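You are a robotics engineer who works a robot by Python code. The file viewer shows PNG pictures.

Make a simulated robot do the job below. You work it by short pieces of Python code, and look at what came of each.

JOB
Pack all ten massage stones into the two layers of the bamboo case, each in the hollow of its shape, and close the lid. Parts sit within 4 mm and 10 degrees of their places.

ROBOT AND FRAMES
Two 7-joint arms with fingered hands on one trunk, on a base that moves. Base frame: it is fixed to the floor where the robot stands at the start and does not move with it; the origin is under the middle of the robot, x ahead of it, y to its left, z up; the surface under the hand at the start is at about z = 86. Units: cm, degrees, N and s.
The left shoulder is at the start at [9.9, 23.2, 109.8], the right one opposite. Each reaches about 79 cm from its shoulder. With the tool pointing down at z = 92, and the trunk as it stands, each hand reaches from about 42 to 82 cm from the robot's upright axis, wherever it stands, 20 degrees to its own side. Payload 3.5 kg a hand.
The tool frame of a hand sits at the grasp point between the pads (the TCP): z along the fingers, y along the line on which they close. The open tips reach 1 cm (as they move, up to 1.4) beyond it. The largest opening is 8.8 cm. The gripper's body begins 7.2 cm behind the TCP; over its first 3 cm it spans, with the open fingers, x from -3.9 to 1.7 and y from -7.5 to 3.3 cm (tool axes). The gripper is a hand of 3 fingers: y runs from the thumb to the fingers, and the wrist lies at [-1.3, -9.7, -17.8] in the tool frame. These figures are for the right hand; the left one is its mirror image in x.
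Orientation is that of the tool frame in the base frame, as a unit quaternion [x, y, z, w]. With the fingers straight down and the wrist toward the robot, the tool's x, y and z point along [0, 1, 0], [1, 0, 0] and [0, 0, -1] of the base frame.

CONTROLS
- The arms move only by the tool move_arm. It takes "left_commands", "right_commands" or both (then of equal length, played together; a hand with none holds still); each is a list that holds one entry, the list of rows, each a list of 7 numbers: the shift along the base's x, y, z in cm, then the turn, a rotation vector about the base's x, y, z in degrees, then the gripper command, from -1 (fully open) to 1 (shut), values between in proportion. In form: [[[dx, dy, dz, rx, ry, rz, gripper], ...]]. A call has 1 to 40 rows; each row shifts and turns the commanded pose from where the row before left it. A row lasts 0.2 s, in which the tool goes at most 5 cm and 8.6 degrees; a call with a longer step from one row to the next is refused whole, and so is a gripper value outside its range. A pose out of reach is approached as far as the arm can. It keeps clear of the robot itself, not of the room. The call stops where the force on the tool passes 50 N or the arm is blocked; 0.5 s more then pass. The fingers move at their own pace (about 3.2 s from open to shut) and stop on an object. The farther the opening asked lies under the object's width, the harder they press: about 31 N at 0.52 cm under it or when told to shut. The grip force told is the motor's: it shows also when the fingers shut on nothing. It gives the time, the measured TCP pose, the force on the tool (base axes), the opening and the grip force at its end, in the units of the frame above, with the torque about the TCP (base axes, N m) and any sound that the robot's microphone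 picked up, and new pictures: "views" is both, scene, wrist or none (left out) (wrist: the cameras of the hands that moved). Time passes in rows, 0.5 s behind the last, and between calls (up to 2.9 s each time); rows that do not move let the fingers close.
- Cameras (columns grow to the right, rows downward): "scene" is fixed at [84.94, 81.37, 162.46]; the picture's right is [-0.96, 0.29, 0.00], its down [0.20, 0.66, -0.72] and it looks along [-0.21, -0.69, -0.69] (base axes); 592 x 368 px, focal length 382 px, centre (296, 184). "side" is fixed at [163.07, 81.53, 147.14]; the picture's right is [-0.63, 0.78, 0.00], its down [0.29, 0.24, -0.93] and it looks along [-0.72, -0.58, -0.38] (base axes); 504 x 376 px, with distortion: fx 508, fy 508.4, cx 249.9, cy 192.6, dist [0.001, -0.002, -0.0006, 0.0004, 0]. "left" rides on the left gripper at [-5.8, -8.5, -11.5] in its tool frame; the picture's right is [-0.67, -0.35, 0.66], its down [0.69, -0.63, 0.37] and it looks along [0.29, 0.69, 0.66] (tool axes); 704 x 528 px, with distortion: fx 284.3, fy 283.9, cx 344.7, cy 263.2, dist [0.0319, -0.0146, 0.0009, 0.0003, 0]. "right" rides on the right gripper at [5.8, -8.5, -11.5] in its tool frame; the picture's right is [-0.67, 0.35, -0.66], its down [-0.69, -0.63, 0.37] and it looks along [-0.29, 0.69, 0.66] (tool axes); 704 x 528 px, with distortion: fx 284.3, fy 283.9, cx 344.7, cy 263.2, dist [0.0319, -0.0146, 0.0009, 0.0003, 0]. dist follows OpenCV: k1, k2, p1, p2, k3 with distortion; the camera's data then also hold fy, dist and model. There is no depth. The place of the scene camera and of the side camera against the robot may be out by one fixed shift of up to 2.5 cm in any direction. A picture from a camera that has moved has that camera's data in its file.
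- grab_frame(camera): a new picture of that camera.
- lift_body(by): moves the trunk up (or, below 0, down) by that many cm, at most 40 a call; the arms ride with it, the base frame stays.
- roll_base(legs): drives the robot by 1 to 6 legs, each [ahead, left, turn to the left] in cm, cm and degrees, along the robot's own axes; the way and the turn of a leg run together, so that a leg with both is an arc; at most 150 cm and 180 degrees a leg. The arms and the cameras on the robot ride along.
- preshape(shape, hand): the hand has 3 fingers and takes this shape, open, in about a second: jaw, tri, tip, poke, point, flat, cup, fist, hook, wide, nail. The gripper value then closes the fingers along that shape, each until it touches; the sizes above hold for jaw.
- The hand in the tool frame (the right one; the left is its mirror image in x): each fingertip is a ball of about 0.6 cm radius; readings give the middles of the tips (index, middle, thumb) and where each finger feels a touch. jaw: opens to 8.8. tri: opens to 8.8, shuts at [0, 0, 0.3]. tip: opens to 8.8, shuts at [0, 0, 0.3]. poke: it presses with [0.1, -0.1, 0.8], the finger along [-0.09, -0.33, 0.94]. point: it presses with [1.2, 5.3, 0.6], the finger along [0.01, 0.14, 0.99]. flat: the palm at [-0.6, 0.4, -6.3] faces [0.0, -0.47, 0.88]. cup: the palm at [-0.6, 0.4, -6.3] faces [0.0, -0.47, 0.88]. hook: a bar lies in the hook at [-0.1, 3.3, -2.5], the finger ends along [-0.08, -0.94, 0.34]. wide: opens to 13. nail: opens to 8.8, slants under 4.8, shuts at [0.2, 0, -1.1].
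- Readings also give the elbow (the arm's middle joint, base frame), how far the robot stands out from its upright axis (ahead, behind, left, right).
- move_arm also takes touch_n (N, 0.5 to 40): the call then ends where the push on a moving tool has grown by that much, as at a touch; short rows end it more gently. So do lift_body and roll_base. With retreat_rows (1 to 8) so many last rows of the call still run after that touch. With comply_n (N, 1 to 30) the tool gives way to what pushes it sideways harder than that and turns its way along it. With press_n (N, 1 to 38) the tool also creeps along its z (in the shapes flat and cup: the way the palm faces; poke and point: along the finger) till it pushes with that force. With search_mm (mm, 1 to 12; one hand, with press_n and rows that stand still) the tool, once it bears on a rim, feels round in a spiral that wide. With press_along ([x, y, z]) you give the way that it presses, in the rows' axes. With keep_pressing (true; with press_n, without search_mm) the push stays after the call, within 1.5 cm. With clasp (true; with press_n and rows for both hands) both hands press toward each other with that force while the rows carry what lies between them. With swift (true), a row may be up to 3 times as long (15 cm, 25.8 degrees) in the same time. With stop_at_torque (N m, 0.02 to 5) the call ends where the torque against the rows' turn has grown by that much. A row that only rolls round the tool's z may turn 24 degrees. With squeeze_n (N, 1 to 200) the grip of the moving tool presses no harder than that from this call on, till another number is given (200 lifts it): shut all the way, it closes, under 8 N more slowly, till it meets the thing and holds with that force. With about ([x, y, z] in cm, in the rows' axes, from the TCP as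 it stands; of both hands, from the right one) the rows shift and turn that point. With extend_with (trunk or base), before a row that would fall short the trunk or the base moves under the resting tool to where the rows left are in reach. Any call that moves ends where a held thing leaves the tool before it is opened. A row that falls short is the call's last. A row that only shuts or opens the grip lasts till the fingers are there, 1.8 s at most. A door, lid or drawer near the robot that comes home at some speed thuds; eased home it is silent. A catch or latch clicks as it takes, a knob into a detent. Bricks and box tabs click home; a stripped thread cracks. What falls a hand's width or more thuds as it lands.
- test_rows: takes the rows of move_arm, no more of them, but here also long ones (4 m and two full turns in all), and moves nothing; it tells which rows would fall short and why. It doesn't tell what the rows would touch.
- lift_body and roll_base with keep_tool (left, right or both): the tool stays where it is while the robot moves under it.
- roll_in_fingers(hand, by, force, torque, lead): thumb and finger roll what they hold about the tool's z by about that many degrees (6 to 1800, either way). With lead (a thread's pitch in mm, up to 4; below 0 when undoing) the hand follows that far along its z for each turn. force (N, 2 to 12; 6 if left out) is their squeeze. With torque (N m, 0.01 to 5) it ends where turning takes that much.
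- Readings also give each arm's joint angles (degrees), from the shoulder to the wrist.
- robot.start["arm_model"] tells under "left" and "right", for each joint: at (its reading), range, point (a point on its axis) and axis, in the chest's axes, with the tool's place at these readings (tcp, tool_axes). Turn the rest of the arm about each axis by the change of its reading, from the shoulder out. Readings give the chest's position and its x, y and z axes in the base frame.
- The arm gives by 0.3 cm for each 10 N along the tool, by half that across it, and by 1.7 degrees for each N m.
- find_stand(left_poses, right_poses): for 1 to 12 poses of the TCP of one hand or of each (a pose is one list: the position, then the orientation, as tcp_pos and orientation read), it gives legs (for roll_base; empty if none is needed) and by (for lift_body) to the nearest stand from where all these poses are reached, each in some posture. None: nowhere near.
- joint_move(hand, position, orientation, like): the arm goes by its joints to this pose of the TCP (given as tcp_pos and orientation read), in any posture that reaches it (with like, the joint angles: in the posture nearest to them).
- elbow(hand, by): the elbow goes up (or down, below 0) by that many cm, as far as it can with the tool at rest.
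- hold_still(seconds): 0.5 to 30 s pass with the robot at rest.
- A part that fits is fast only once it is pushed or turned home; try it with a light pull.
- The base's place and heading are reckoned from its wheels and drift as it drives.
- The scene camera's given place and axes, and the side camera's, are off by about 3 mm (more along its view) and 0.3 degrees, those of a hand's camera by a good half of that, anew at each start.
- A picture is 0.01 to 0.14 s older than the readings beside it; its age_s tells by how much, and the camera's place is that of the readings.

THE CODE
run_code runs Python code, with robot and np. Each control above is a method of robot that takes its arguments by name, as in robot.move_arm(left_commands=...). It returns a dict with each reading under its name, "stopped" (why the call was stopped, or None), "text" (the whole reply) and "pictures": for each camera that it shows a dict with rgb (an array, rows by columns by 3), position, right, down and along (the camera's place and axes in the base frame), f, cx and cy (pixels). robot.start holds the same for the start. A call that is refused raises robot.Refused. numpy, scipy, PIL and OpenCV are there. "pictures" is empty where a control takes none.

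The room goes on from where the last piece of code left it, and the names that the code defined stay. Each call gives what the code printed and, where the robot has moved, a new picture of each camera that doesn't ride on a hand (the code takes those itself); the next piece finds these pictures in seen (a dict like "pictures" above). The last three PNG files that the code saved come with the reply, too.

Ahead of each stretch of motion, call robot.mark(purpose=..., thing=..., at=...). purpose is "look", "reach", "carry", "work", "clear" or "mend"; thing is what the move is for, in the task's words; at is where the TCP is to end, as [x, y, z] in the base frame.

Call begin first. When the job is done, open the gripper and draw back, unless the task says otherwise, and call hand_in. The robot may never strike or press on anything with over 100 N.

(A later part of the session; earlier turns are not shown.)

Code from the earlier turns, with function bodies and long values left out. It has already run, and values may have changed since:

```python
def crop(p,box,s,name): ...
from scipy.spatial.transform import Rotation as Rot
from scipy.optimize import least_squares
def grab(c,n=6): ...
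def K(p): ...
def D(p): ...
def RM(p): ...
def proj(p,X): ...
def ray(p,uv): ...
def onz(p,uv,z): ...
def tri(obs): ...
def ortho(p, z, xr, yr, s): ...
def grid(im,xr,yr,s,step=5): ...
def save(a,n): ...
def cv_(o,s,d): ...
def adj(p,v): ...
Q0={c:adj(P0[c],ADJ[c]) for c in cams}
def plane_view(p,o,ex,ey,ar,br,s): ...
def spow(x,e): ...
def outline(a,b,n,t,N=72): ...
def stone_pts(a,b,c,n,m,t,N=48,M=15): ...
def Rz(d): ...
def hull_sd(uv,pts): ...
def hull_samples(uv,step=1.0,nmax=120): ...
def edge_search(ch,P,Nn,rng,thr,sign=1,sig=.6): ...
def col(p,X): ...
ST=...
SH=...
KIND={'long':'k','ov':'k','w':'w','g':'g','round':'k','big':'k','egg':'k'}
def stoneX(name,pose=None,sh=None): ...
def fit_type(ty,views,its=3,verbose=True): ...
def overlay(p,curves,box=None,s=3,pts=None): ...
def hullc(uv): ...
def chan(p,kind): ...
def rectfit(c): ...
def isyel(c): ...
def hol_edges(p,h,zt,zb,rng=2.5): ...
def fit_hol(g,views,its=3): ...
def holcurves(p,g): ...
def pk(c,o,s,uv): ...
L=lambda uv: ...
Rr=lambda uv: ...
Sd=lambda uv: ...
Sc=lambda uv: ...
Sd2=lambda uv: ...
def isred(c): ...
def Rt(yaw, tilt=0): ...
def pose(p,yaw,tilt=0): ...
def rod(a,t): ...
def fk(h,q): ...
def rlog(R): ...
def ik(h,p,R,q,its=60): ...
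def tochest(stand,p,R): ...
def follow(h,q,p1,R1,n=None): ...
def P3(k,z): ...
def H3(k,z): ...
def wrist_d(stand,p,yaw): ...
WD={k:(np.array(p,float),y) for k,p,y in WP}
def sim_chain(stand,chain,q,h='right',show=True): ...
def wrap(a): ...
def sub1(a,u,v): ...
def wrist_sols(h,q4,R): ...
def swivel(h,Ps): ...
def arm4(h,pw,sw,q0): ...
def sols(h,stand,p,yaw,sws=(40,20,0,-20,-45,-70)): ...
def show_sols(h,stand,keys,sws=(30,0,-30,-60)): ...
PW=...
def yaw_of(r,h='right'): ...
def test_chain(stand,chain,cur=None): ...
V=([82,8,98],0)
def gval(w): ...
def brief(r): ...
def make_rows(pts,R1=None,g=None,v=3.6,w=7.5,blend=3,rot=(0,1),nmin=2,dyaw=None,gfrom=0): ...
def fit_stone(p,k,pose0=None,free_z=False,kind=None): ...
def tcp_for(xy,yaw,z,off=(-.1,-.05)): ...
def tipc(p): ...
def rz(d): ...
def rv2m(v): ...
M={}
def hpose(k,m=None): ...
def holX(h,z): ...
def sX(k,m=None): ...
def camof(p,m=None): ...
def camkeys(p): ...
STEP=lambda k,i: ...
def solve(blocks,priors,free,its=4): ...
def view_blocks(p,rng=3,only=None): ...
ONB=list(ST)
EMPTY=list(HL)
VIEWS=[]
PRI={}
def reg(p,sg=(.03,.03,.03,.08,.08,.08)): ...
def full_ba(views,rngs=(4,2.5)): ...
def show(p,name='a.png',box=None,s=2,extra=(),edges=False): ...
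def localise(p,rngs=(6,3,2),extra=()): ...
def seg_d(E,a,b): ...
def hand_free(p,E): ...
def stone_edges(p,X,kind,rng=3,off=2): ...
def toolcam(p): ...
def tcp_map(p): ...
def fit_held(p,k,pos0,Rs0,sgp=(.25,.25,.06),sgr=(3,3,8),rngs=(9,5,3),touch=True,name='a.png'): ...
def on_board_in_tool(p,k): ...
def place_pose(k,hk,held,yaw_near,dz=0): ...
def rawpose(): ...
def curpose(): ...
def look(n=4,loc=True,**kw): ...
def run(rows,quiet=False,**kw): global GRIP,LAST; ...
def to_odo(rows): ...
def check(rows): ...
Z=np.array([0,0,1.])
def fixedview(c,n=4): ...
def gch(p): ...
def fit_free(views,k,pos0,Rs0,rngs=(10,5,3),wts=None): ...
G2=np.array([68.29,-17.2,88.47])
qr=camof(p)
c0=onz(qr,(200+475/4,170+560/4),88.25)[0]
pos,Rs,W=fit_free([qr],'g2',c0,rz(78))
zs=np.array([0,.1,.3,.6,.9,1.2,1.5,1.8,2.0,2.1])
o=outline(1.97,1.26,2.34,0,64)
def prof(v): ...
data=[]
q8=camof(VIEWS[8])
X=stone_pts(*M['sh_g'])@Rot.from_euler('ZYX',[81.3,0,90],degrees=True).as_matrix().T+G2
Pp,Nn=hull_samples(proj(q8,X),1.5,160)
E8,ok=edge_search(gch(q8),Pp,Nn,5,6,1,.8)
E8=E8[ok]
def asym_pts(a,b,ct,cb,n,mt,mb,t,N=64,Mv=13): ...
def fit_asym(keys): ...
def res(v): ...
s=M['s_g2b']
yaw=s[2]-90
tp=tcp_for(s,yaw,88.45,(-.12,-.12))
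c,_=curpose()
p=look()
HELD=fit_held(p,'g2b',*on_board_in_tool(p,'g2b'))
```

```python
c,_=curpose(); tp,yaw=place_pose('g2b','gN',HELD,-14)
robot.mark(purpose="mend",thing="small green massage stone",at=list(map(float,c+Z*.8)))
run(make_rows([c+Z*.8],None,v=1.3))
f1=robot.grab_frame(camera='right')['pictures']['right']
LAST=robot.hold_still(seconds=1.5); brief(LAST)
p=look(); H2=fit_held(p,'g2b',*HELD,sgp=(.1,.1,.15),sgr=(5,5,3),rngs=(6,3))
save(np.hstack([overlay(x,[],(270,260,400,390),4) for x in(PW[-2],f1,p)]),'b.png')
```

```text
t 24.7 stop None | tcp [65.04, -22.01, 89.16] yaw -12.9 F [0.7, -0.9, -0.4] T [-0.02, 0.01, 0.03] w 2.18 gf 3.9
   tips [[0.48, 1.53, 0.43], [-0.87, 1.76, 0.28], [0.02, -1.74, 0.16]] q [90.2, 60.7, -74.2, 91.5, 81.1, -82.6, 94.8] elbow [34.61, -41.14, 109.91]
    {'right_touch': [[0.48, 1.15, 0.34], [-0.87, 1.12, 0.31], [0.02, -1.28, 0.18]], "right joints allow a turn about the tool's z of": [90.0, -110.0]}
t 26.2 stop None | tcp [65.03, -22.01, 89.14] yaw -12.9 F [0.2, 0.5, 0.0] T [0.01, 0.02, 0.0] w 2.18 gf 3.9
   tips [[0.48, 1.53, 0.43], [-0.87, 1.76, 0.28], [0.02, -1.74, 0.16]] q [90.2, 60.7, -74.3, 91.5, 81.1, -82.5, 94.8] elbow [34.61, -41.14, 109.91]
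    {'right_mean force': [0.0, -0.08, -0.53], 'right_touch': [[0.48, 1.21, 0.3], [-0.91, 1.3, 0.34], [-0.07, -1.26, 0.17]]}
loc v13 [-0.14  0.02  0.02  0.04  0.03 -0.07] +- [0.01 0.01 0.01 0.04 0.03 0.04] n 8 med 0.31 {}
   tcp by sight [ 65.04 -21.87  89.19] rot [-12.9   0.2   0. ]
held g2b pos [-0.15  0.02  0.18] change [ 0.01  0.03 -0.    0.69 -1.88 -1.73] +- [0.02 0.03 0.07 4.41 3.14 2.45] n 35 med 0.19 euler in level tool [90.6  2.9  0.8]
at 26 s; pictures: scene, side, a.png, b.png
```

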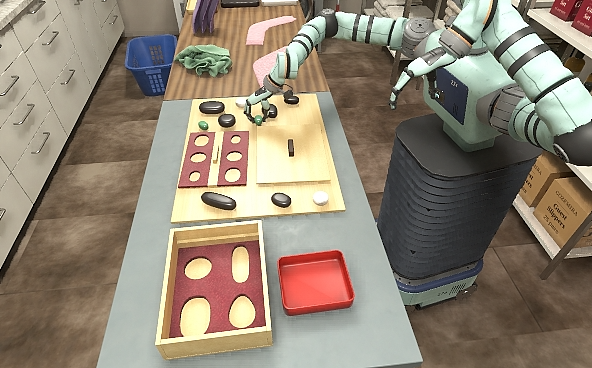

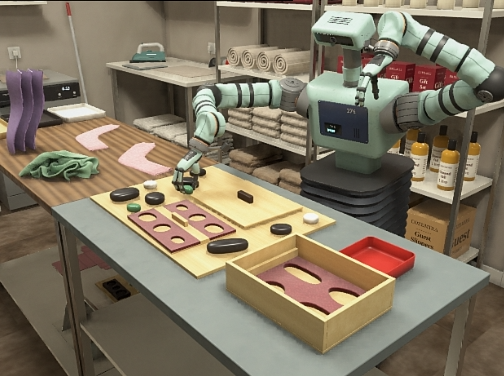

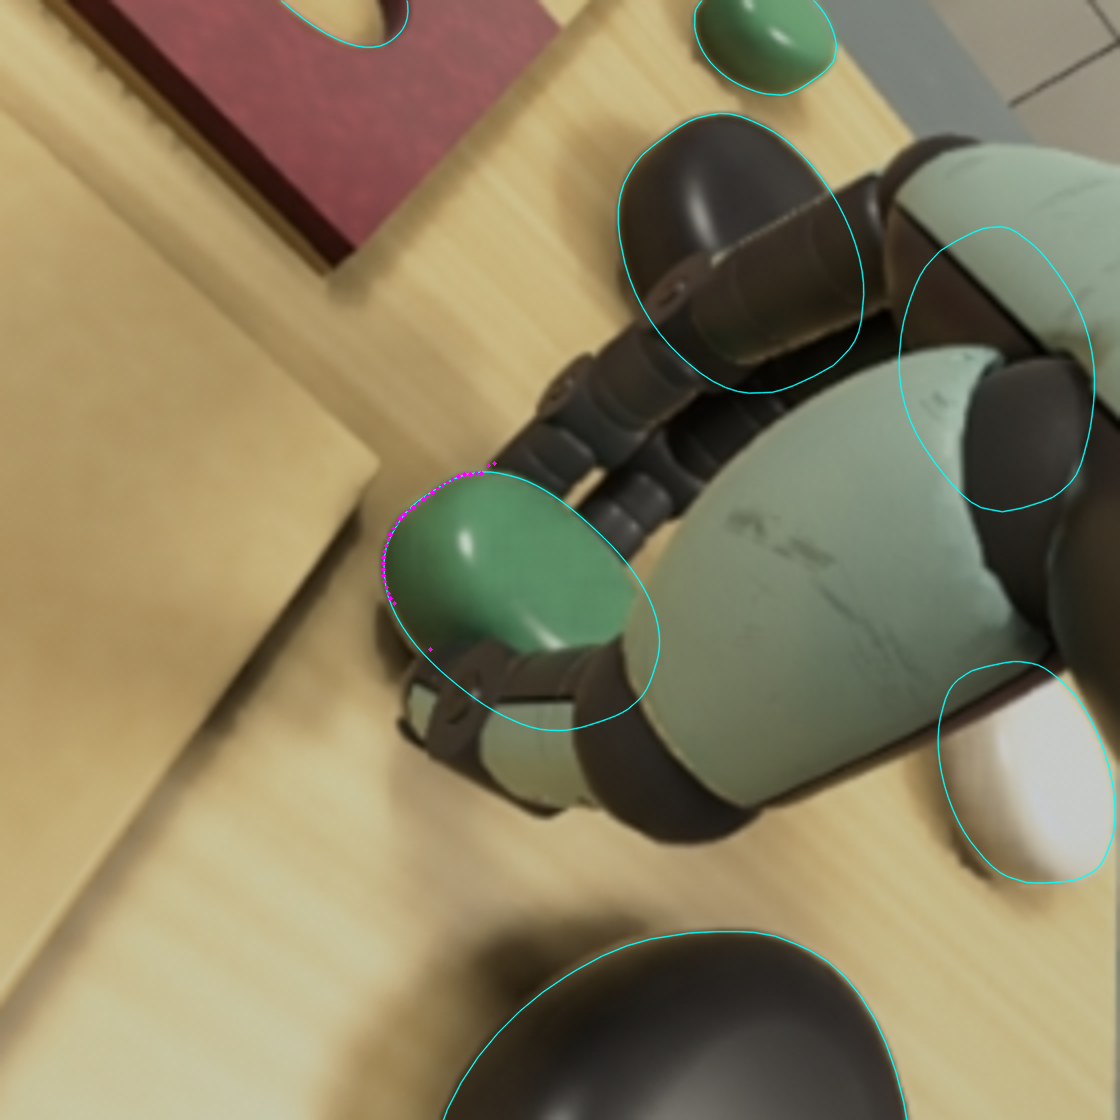

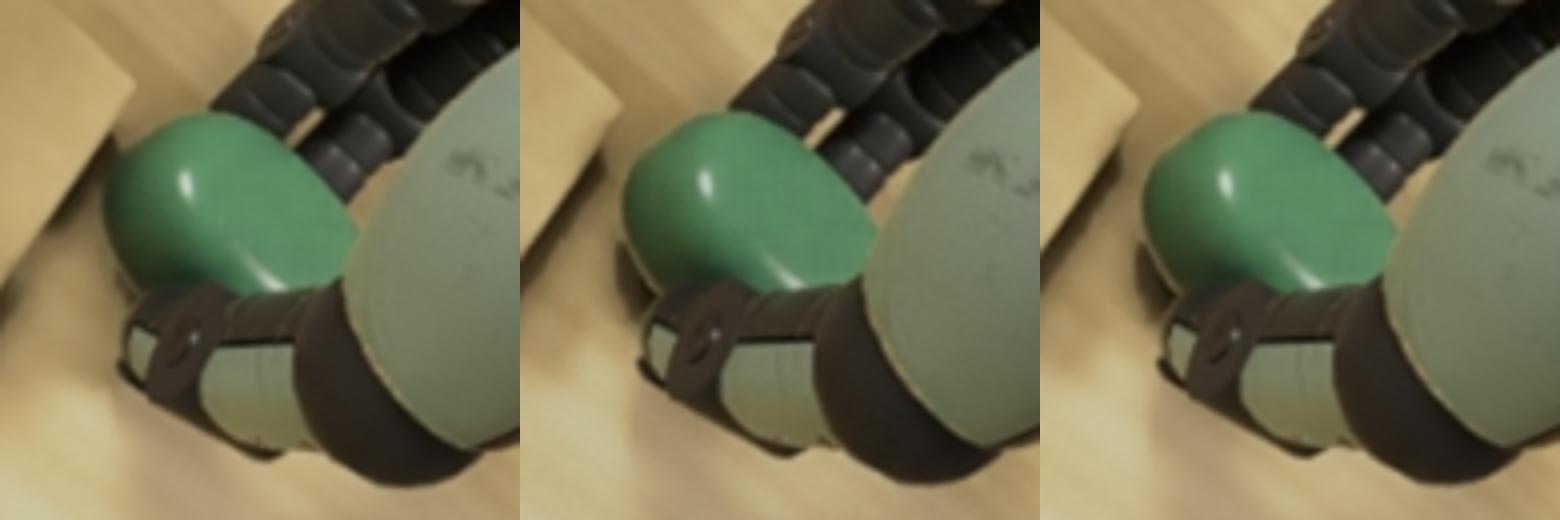

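```python
tp,yaw=place_pose('g2b','gN',H2,-14); c,_=curpose()
robot.mark(purpose="carry",thing="small green massage stone",at=list(map(float,tp)))
rows=make_rows([[c[0],c[1],90.9],[tp[0],tp[1],90.9],tp+Z*1.2],Rt(yaw),v=2.5,blend=1,rot=(.15,.9)); check(rows); run(rows)
p=look(); H3_=fit_held(p,'g2b',*H2,sgp=(.05,.05,.05),sgr=(2,2,2),rngs=(4,2))
print(place_pose('g2b','gN',H3_,-14))
```

```text
t 28.1 stop None | tcp [74.05, -15.11, 89.9] yaw -14.5 F [-0.4, -0.5, -0.3] T [0.03, 0.0, -0.01] w 2.18 gf 4.2
   tips [[0.48, 1.53, 0.43], [-0.87, 1.76, 0.28], [0.02, -1.74, 0.16]] q [96.6, 36.4, -72.9, 54.3, 81.0, -79.9, 82.0] elbow [39.67, -29.19, 108.75]
    {'right_touch': [[0.53, 1.18, 0.3], [-0.9, 1.12, 0.34], [-0.05, -1.27, 0.14]], "right joints allow a turn about the tool's z of": [30.0, -60.0]}
loc v14 [-0.05 -0.03 -0.05  0.22  0.03  0.04] +- [0.01 0.01 0.01 0.03 0.04 0.03] n 9 med 0.47 {}
   tcp by sight [ 74.19 -15.05  90.05] rot [-14.5  -0.1  -0.2]
held g2b pos [-0.11  0.01  0.15] change [ 0.03 -0.01 -0.03  0.43  0.09  1.54] +- [0.02 0.02 0.04 1.94 1.72 1.63] n 28 med 0.14 euler in level tool [89.1  2.8  1.2]
(array([ 74.01, -15.1 ,  88.78]), np.float64(-13.100612025943093))
at 28 s; pictures: scene, side, a.png
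```

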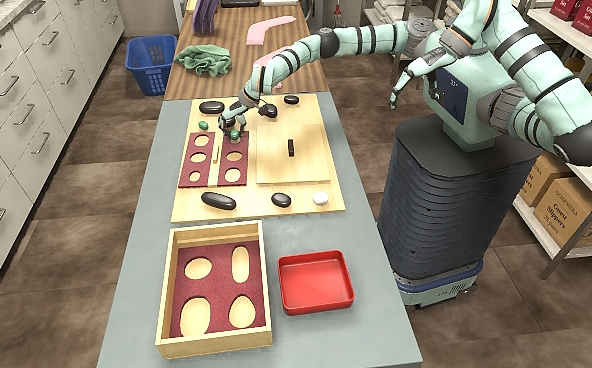

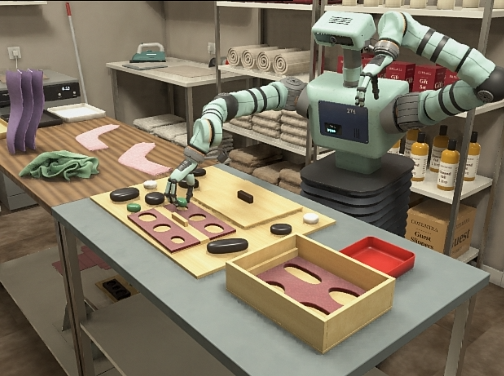

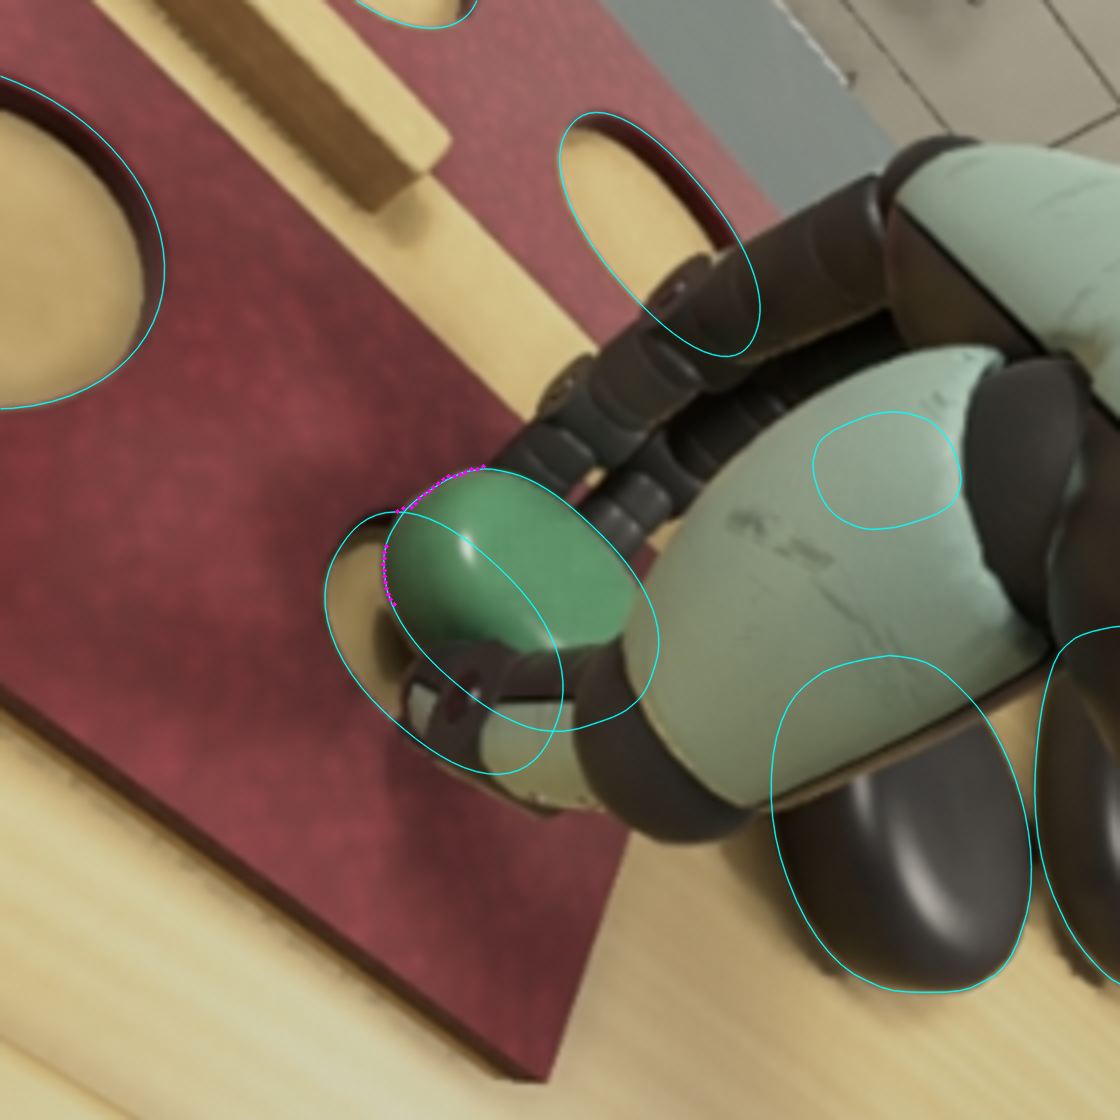

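```python
tp,yaw=place_pose('g2b','gN',H3_,-14); c,_=curpose(); yaw=-13.8
rows=make_rows([[tp[0],tp[1],89.45]],Rt(yaw),v=1.2)+[[0,0,-.15,0,0,0,1]]*4
run(rows,touch_n=2.5)
EMPTY.remove('gN')
p=look(); H4=fit_held(p,'g2b',*H3_,sgp=(.1,.1,.1),sgr=(3,3,3),rngs=(4,2))
t,R=tcp_map(p); print('stone',t+R@H4[0],'hollow',hpose('gN'))
```

```text
t 29.9 stop stopped in row 6 (right hand): the force on the tool changed by as much as was asked; the commanded pose now lies on the row's line, as far along as the tool got | tcp [73.86, -15.09, 89.12] yaw -14.1 F [0.3, 0.4, 0.5] T [-0.03, -0.01, 0.02] w 2.15 gf 4.0
   tips [[0.48, 1.53, 0.43], [-0.87, 1.76, 0.28], [0.02, -1.74, 0.16]] q [95.4, 37.0, -72.9, 55.9, 80.1, -78.6, 82.3] elbow [39.44, -29.68, 108.27]
    {'right_touch': [[0.51, 1.21, 0.39], [-0.86, 1.21, 0.32], [0.02, -1.31, 0.13]], "right joints allow a turn about the tool's z of": [40.0, -60.0], 'stopped in row 6 (right hand)': "the force on the tool changed by as much as was asked; the commanded pose now lies on the row's line, as far along as the tool got"}
loc v15 [ 0.02  0.05  0.02  0.22  0.02 -0.01] +- [0.01 0.01 0.01 0.04 0.05 0.03] n 8 med 0.45 {}
   tcp by sight [ 73.97 -15.06  89.13] rot [-13.9  -0.1   0.2]
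held g2b pos [-0.03 -0.03  0.2 ] change [ 0.09 -0.03  0.05 -0.4   0.99 -1.03] +- [0.03 0.03 0.06 2.93 2.75 2.37] n 41 med 1.37 euler in level tool [90.1  1.8  0.8]
stone [ 73.93 -15.08  88.92] hollow (array([ 73.99, -15.21,  76.01,   2.15,   1.49,   2.35,   0.  ]), np.float64(88.25085746356424), np.float64(87.58620963503773))
at 30 s; pictures: scene, side, a.png
```

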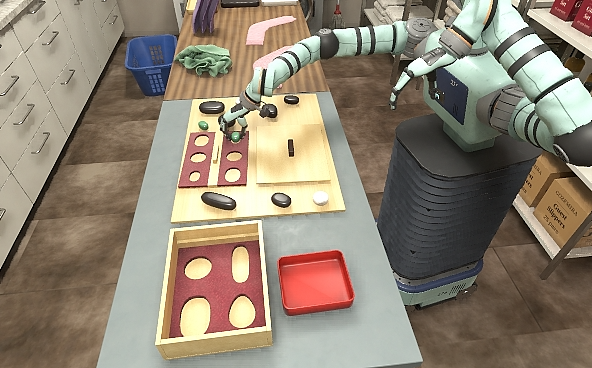

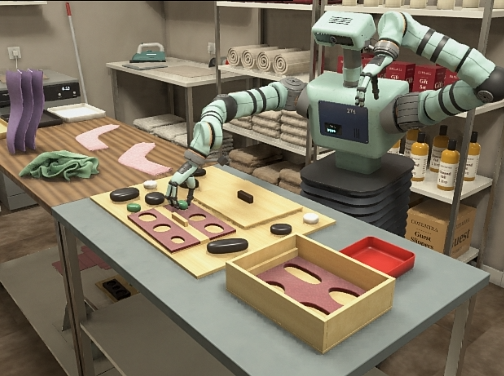

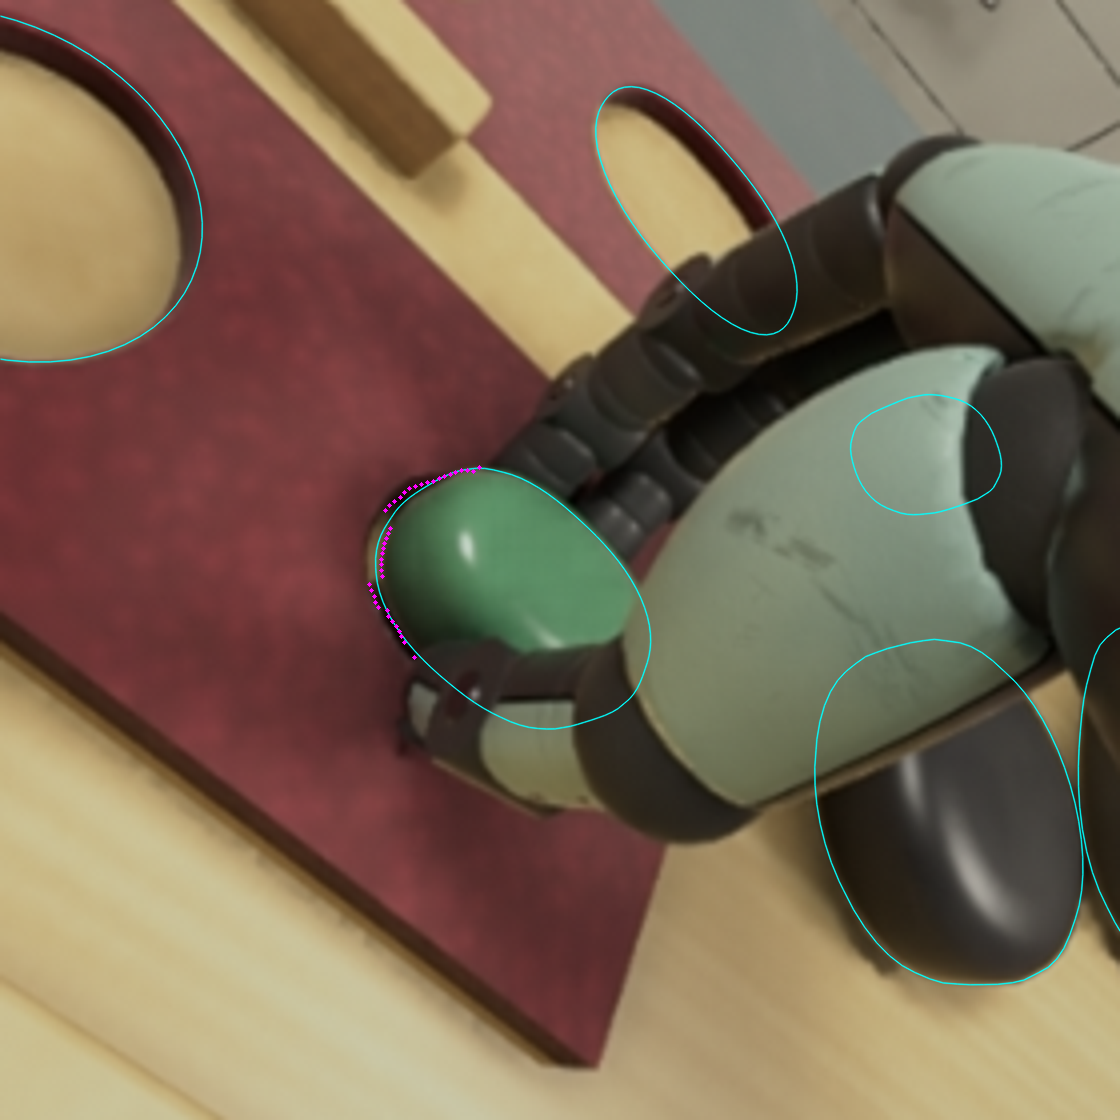

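```python
c,_=curpose()
robot.mark(purpose="clear",thing="small green massage stone",at=list(map(float,c+Z*7)))
g=gval(3.5)
rows=[[0,0,.05,0,0,0,g],[0,0,.03,0,0,0,g],[0,0,.03,0,0,0,g]]+make_rows([c+Z*7],None,g)
run(rows)
p=look()
def seat_fit(k,hk,views,rng=(4,2.5),name=None):
    ty=ST[k][3]; sh=M['sh_'+ty]; h,zt,zf=hpose(hk); X=stone_pts(*sh,N=72,M=21); v=np.zeros(4)
    W=lambda v:X@rz(h[2]+v[2]).T+[h[0]+v[0],h[1]+v[1],zf+sh[2]+v[3]]
    for r_ in rng:
        Es=[]
        for q in views:
            f=q['rgb'].astype(float); ch={'k':f[...,0]-.8*f[...,1],'g':f[...,0]-f[...,1],'w':-f[...,2]}[KIND[ty]]
            w=W(v); uv=proj(q,w); Pp,Nn=hull_samples(uv,1.2,160); E,ok=edge_search(ch,Pp,Nn,r_ if 'tcp' in q else 2,3,1,.8)
            ok&=hand_free(q,E)&isred(col(q,E+3*Nn))
            ok&=w[np.argmin(np.linalg.norm(Pp[:,None]-uv[None],axis=2),1),2]>zt+.1
            Es.append(E[ok])
        s=least_squares(lambda v:np.r_[np.concatenate([hull_sd(proj(q,W(v)),E)/.8 for q,E in zip(views,Es)]),v[3]/.02,v[2]/8,v[:2]/.5],v,loss='soft_l1',x_scale=[.1,.1,3,.1]); v=s.x
    print('seat',k,'off (x,y,yaw,z)',v.round(2),[len(E) for E in Es],'med',np.median(np.abs(s.fun)).round(2))
    if name:
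        q=views[0]; uv=proj(q,W(v)); m=uv.mean(0).astype(int); R_=int(np.ptp(uv,axis=0).max()*.5+30); box=(m[0]-R_,m[1]-R_,m[0]+R_,m[1]+R_); sc=max(2,int(600/(2*R_)))
        save(np.hstack([overlay(q,[],box,sc),overlay(q,[hullc(proj(q,W(np.zeros(4)))),proj(q,holX(h,zt))],box,sc,Es[0])]),name)
    return v
seat_fit('g2b','gN',[camof(p)],name='a.png')
save(grid(ortho(Q0['left'],0,(-40,120),(0,200),5),(-40,120),(0,200),5,10),'b.png')
```

```text
t 33.3 stop None | tcp [73.9, -15.09, 96.26] yaw -14.1 F [-0.2, 0.3, -0.1] T [-0.01, 0.0, 0.0] w 3.45 gf 0.0
   tips [[0.51, 2.36, 0.46], [-0.97, 2.36, 0.26], [0.02, -2.36, 0.22]] q [101.0, 38.6, -69.4, 55.5, 86.0, -86.6, 81.0] elbow [39.35, -29.26, 111.5]
    {"right joints allow a turn about the tool's z of": [30.0, -60.0]}
loc v16 [-0.04 -0.08  0.01  0.12 -0.03  0.04] +- [0.01 0.01 0.01 0.05 0.06 0.03] n 8 med 0.38 {}
   tcp by sight [ 73.9  -15.12  96.26] rot [-14.   -0.2   0.2]
seat g2b off (x,y,yaw,z) [-0.08  0.04 -1.67  0.01] [74] med 0.34
at 33 s; pictures: scene, side, a.png, b.png
```

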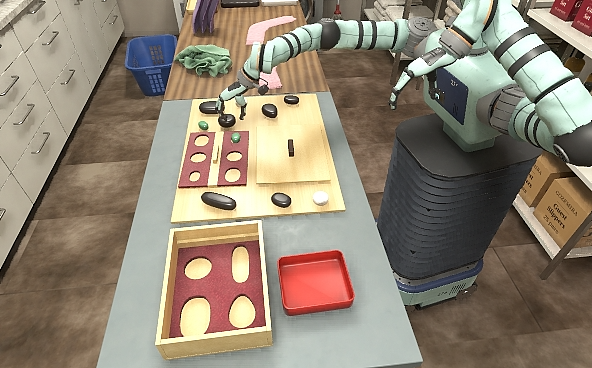

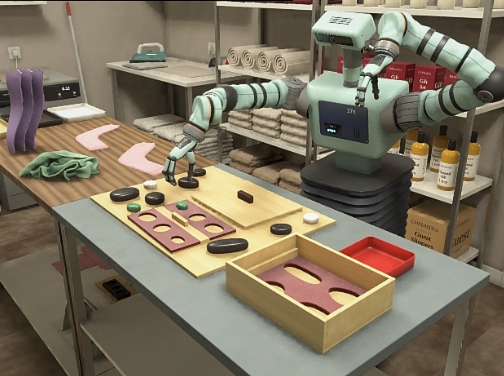

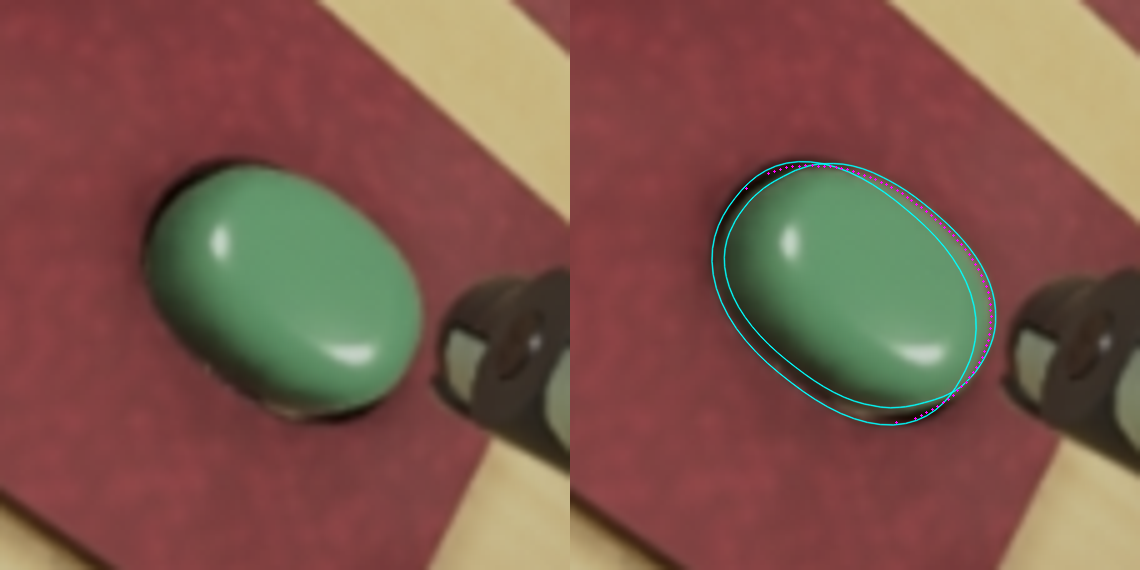

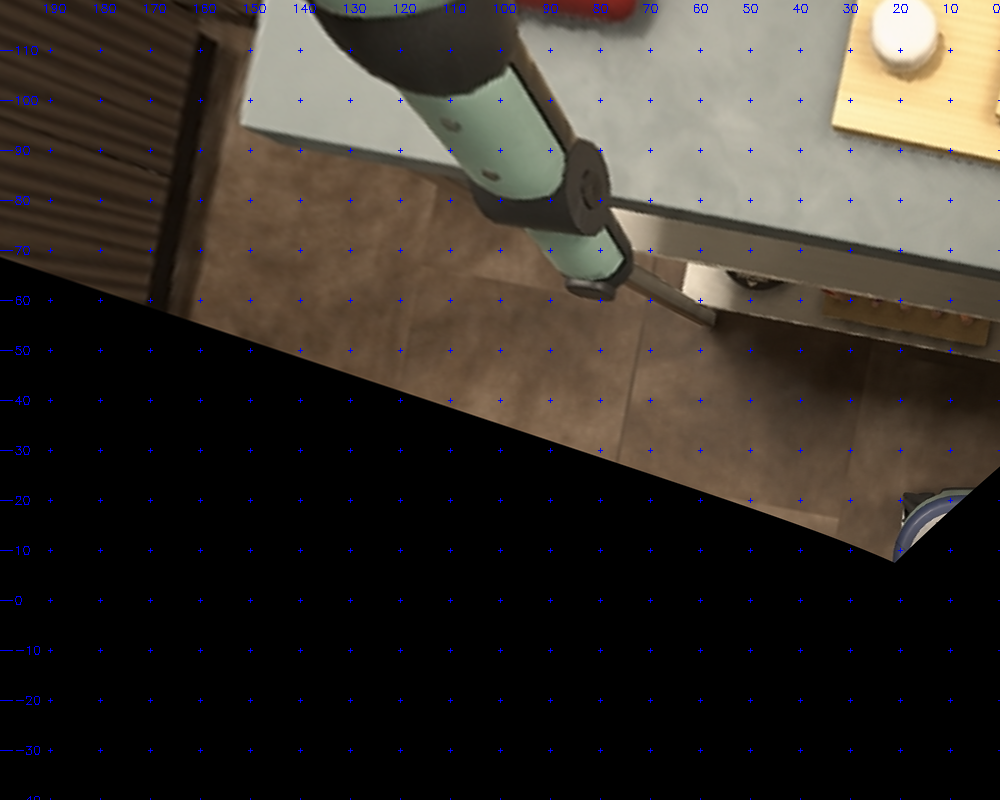

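```python
SB=(17.35,24.07,35)
WD['egg']=(WD['egg'][0],-73)
here=(list(LAST['right_tcp_pos']),-14)
r1=test_chain(SB,[here,'round','hround','long','hlong'])
r2=test_chain(SB,[here,'g1','gF','long','hlong'])
r3=test_chain(SB,[here,'big','hbig',V,'egg'])
assert all('every row' in r['text'] for r in(r1,r2,r3))
def arc_leg(goal):
    x,y,h=LAST['robot x, y, heading']; th=goal[2]-h; d=rz(-h-th/2)[:2,:2]@(np.array(goal[:2])-[x,y]); k=np.sinc(np.radians(th)/2/np.pi)
    return [float(d[0]/k),float(d[1]/k),float(th)]
leg=arc_leg(SB); print(leg)
robot.mark(purpose="reach",thing="second small green massage stone",at=[82.7,-25.4,88.5])
LAST=robot.roll_base(legs=[leg],keep_tool='right'); brief(LAST); print(LAST['robot x, y, heading'],LAST['chest position'])
STAND='stB'; M[STAND]=np.zeros(3); PRI[STAND]=(np.zeros(3),(1.5,1.5,1.5))
p=look(loc=False); show(p,'a.png')
```

```text
{'via': 1, 'round': 2, 'hround': 5, 'long': 8, 'hlong': 11} -> every row is in reach
   {'via': 1, 'g1': 2, 'gF': 5, 'long': 8, 'hlong': 11} -> every row is in reach
   {'via': 1, 'big': 2, 'hbig': 5, 'egg': 9} -> every row is in reach
[24.146389340548183, 17.97601270406914, 35.1]
t 38.8 stop None | tcp [73.07, -15.96, 96.36] yaw -14.7 F [0.2, -1.2, 0.3] T [0.0, 0.04, -0.03] w 3.45 gf 0.2
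   tips [[0.51, 2.36, 0.46], [-0.97, 2.36, 0.26], [0.02, -2.36, 0.22]] q [77.2, 136.2, -80.4, 121.3, 93.2, -55.8, 74.9] elbow [37.78, -25.49, 122.18]
    {'cut short': 'leg 1'}
[15.05, 18.18, 26.5] [18.32, 19.81, 108.11]
at 39 s; pictures: scene, side, a.png
```

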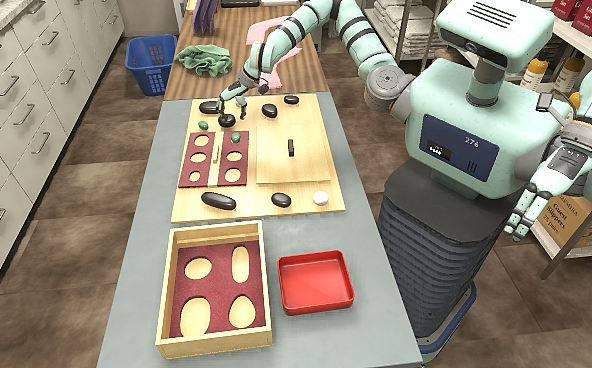

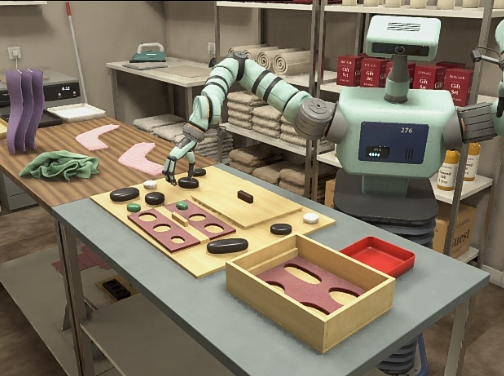

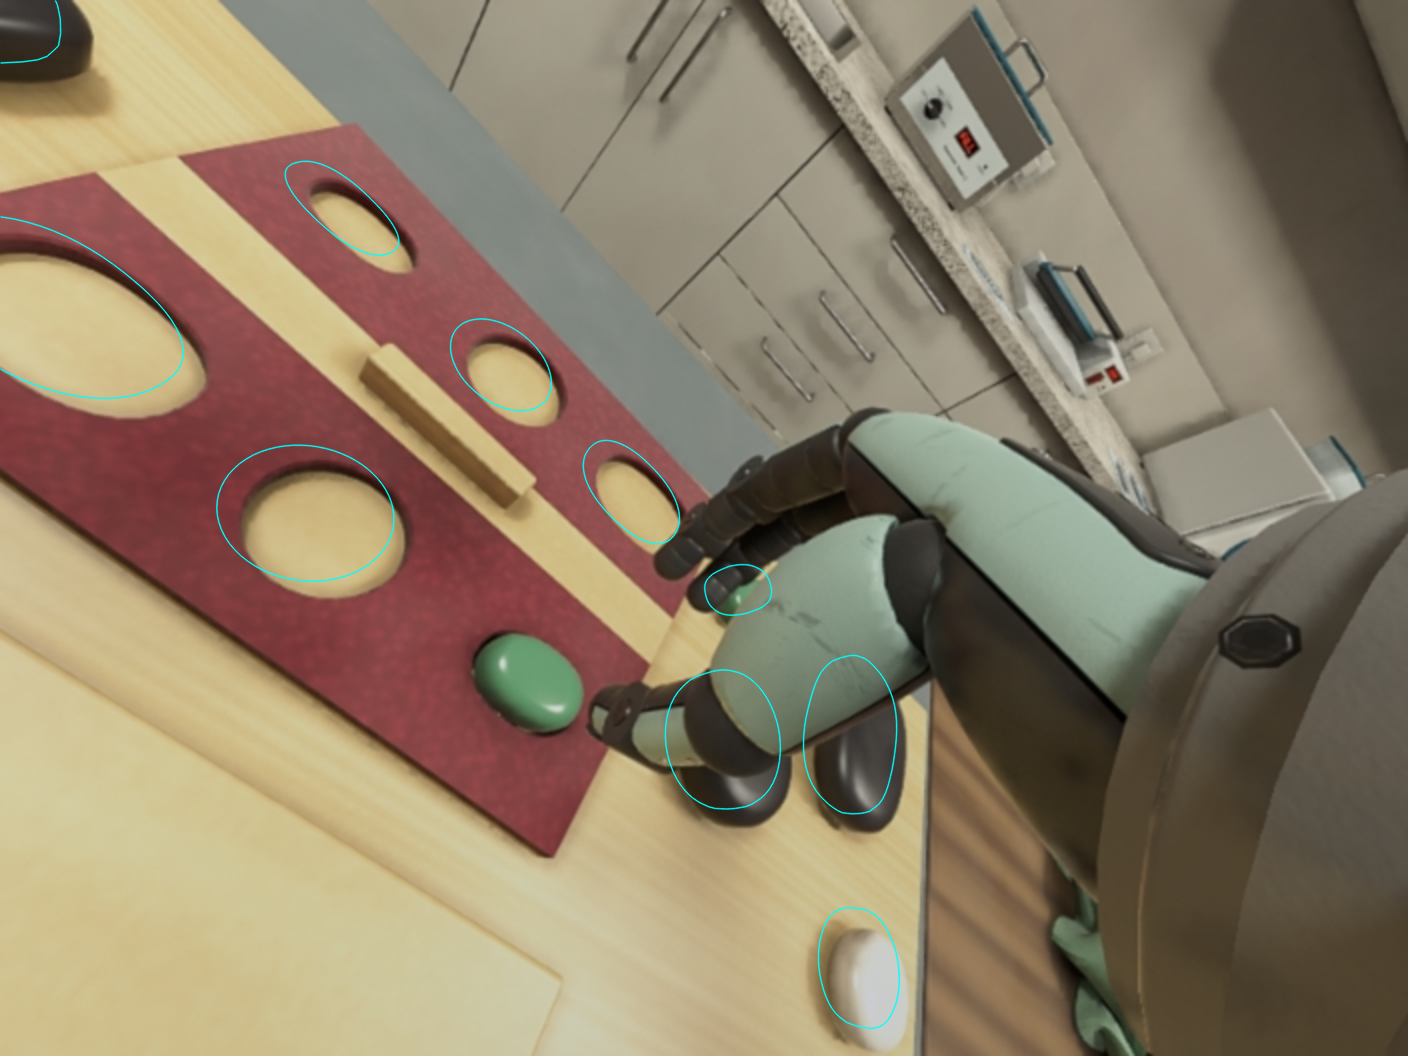

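```python
print(LAST['text'].split('chest axes')[1])
localise(p,(18,10,5,2),[STAND]); p['loc']=True; print(tcp_map(p)[0]); show(p,'a.png')
SN=tuple(LAST['robot x, y, heading'])
WD['ov2']=(WD['ov2'][0],-122); WD['ov2b']=(WD['ov2'][0],58); WD['g1']=(WD['g1'][0],30)
for ch in(['g1','gF','w2','wF'],['ov2','ovF'],['ov2b','ovF'],['egg',V,'hegg'],['big','hbig'],['round','hround'],['long','hlong']): test_chain(SN,ch)
print({k:round(float(wrist_d((*SN,0),*WD[k]))) for k in WD})
```

```text
: [[0.8706, 0.4386, -0.2229], [-0.4498, 0.8931, 0.0008], [0.1994, 0.0996, 0.9748]]
cut short: leg 1
loc v17 [ 0.    0.   -0.04  0.13  0.05  0.01] +- [0.06 0.06 0.02 0.05 0.07 0.12] n 7 med 0.34 {'stB': array([0.13, 0.69, 0.93])}
[ 73.72 -15.26  96.23]
   {'g1': 1, 'gF': 4, 'w2': 7, 'wF': 10} -> right hand would fall short: row 2 (row 2: joint 3, 5 at its end (1 is at the shoulder); short by 0.6 cm and 0.0 degrees; another posture of the arm reaches the last pose; with extend_with the robot l
   {'ov2': 1, 'ovF': 4} -> right hand would fall short: row 1, 2, 3, 4 (row 1: joint 2 at its end (1 is at the shoulder); short by 15.3 cm and 60.0 degrees; another posture of the arm reaches the last pose; with extend_with the
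   {'ov2b': 1, 'ovF': 4} -> right hand would fall short: row 1, 2, 3, 4 (row 1: joint 2 at its end (1 is at the shoulder); short by 22.3 cm and 59.0 degrees; another posture of the arm reaches the last pose; with extend_with the
   {'egg': 1, 'via': 4, 'hegg': 5} -> right hand would fall short: row 1, 2, 3, 4 (row 1: joint 2 at its end (1 is at the shoulder); short by 7.1 cm and 24.0 degrees; another posture of the arm reaches the last pose; with extend_with the 
   {'big': 1, 'hbig': 4} -> right hand would fall short: row 4, 5, 6 (row 4: the arm is stretched; short by 5.3 cm and 7.0 degrees; no clear posture reaches the last pose from here; it does with the base 10.0 cm ahead and 0.0 to
   {'round': 1, 'hround': 4} -> every row is in reach
   {'long': 1, 'hlong': 4} -> every row is in reach
{'ov1': 28, 'ovN': 34, 'long': 44, 'hlong': 48, 'w1': 22, 'wF': 44, 'round': 42, 'hround': 56, 'big': 48, 'hbig': 63, 'egg': 29, 'hegg': 58, 'g2': 24, 'gN': 34, 'ov2': 32, 'ovF': 44, 'g1': 53, 'gF': 44, 'w2': 42, 'wN': 33, 'tray': 38, 'htray': 55, 'lid': 16, 'hlid': 55, 'ov2b': 45}
at 39 s; pictures: scene, side, a.png
```

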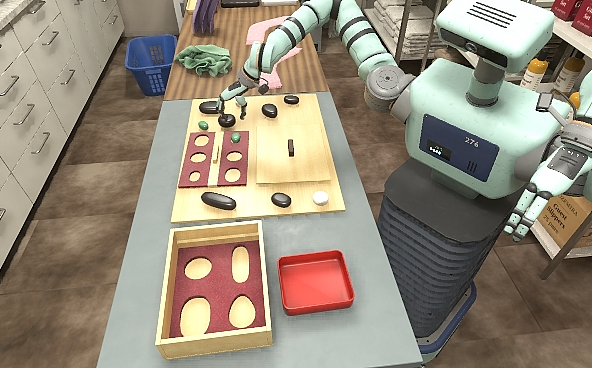

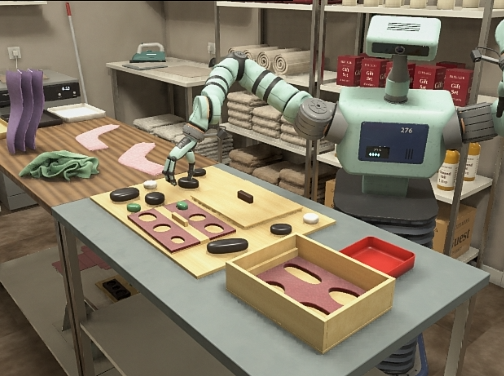

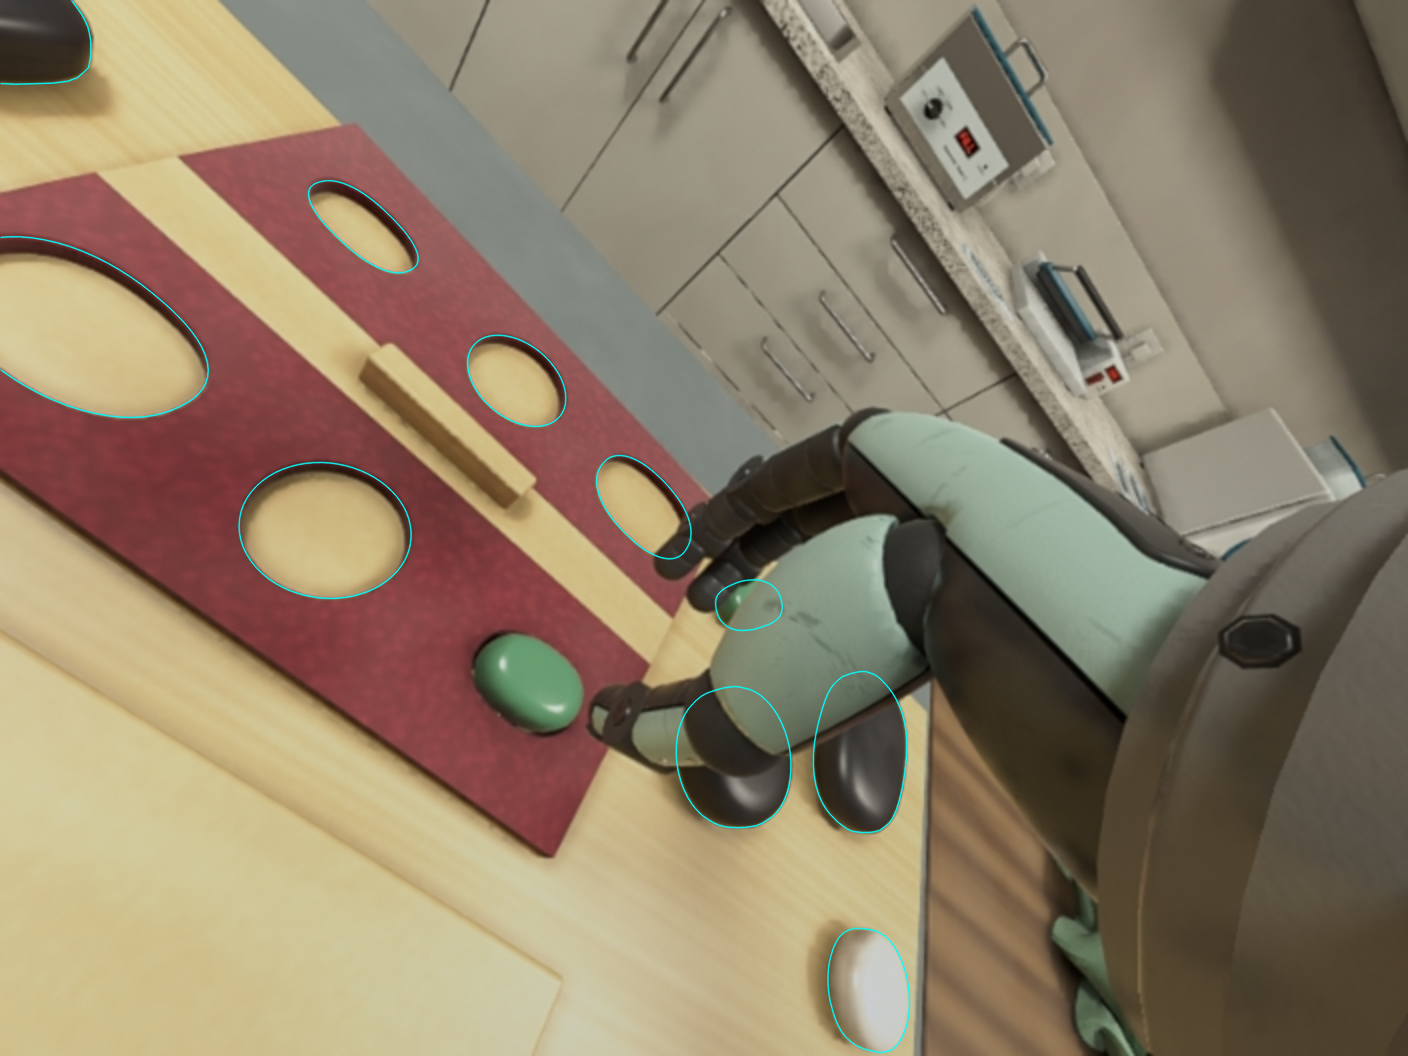

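```python
print('here')
for ch in(['round','hround','g1','gF','w2','wF'],['round','hround',V,'egg'],['w2','wF','g1','gF'],['long','hlong','g1','gF','w2','wF'],['long','hlong',V,'egg',V,'hegg'],['long','hlong',V,'ov2','ovF'],['long','hlong','ov1','ovN'],['long','hlong','w1','wN']): test_chain(SN,ch)
for sb in(SB,(18.6,26,30),(20.2,29.6,20)):
    print(sb)
    for ch in(['long','hlong',V,'egg',V,'hegg'],['long','hlong','big','hbig'],['long','hlong','g1','gF','w2','wF']): test_chain(sb,ch)
```

```text
here
   {'round': 1, 'hround': 4, 'g1': 7, 'gF': 10, 'w2': 13, 'wF': 16} -> right hand would fall short: row 8 (row 8: joint 3, 5 at its end (1 is at the shoulder); short by 0.6 cm and 0.0 degrees; another posture of the arm reaches the last pose; with extend_with the robot l
   {'round': 1, 'hround': 4, 'via': 7, 'egg': 8} -> right hand would fall short: row 8, 9, 10 (row 8: joint 2 at its end (1 is at the shoulder); short by 5.5 cm and 10.0 degrees; another posture of the arm reaches the last pose; with extend_with the ro
   {'w2': 1, 'wF': 4, 'g1': 7, 'gF': 10} -> right hand would fall short: row 8 (row 8: joint 3, 5 at its end (1 is at the shoulder); short by 0.6 cm and 0.0 degrees; another posture of the arm reaches the last pose; with extend_with the robot l
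   {'long': 1, 'hlong': 4, 'g1': 7, 'gF': 10, 'w2': 13, 'wF': 16} -> right hand would fall short: row 8 (row 8: joint 3, 5 at its end (1 is at the shoulder); short by 0.7 cm and 0.0 degrees; another posture of the arm reaches the last pose; with extend_with the robot l
   {'long': 1, 'hlong': 4, 'via': 7, 'egg': 8, 'hegg': 12} -> right hand would fall short: row 8, 9, 10, 11 (row 8: joint 2 at its end (1 is at the shoulder); short by 5.6 cm and 10.0 degrees; another posture of the arm reaches the last pose; with extend_with th
   {'long': 1, 'hlong': 4, 'via': 7, 'ov2': 8, 'ovF': 11} -> right hand would fall short: row 8, 9, 10, 11 (row 8: joint 2, 7 at its end (1 is at the shoulder); short by 10.8 cm and 26.0 degrees; another posture of the arm reaches the last pose; with extend_wit
   {'long': 1, 'hlong': 4, 'ov1': 7, 'ovN': 10} -> every row is in reach
   {'long': 1, 'hlong': 4, 'w1': 7, 'wN': 10} -> right hand would fall short: row 8, 9 (row 8: joint 4 at its end (1 is at the shoulder); short by 6.0 cm and 0.0 degrees; another posture of the arm reaches the last pose; with extend_with the robot l
(17.35, 24.07, 35)
   {'long': 1, 'hlong': 4, 'via': 7, 'egg': 8, 'hegg': 12} -> right hand would fall short: row 8, 9, 10, 11 (row 8: joint 2 at its end (1 is at the shoulder); short by 25.3 cm and 45.0 degrees; another posture of the arm reaches the last pose; with extend_with t
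   {'long': 1, 'hlong': 4, 'big': 7, 'hbig': 10} -> every row is in reach
   {'long': 1, 'hlong': 4, 'g1': 7, 'gF': 10, 'w2': 13, 'wF': 16} -> right hand would fall short: row 13, 14, 15, 16 (row 13: joint 2 at its end (1 is at the shoulder); short by 18.4 cm and 7.0 degrees; another posture of the arm reaches the last pose; with extend_with
(18.6, 26, 30)
   {'long': 1, 'hlong': 4, 'via': 7, 'egg': 8, 'hegg': 12} -> right hand would fall short: row 8, 9, 10, 11 (row 8: joint 2 at its end (1 is at the shoulder); short by 22.1 cm and 38.0 degrees; another posture of the arm reaches the last pose; with extend_with t
   {'long': 1, 'hlong': 4, 'big': 7, 'hbig': 10} -> every row is in reach
   {'long': 1, 'hlong': 4, 'g1': 7, 'gF': 10, 'w2': 13, 'wF': 16} -> every row is in reach
(20.2, 29.6, 20)
   {'long': 1, 'hlong': 4, 'via': 7, 'egg': 8, 'hegg': 12} -> right hand would fall short: row 8, 9, 10, 11 (row 8: joint 2 at its end (1 is at the shoulder); short by 12.1 cm and 21.0 degrees; another posture of the arm reaches the last pose; with extend_with t
   {'long': 1, 'hlong': 4, 'big': 7, 'hbig': 10} -> every row is in reach
   {'long': 1, 'hlong': 4, 'g1': 7, 'gF': 10, 'w2': 13, 'wF': 16} -> right hand would fall short: row 7, 8, 9 (row 7: joint 5 at its end (1 is at the shoulder); short by 2.9 cm and 2.0 degrees; another posture of the arm reaches the last pose; with extend_with the robo
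at 39 s; pictures: scene, side
```

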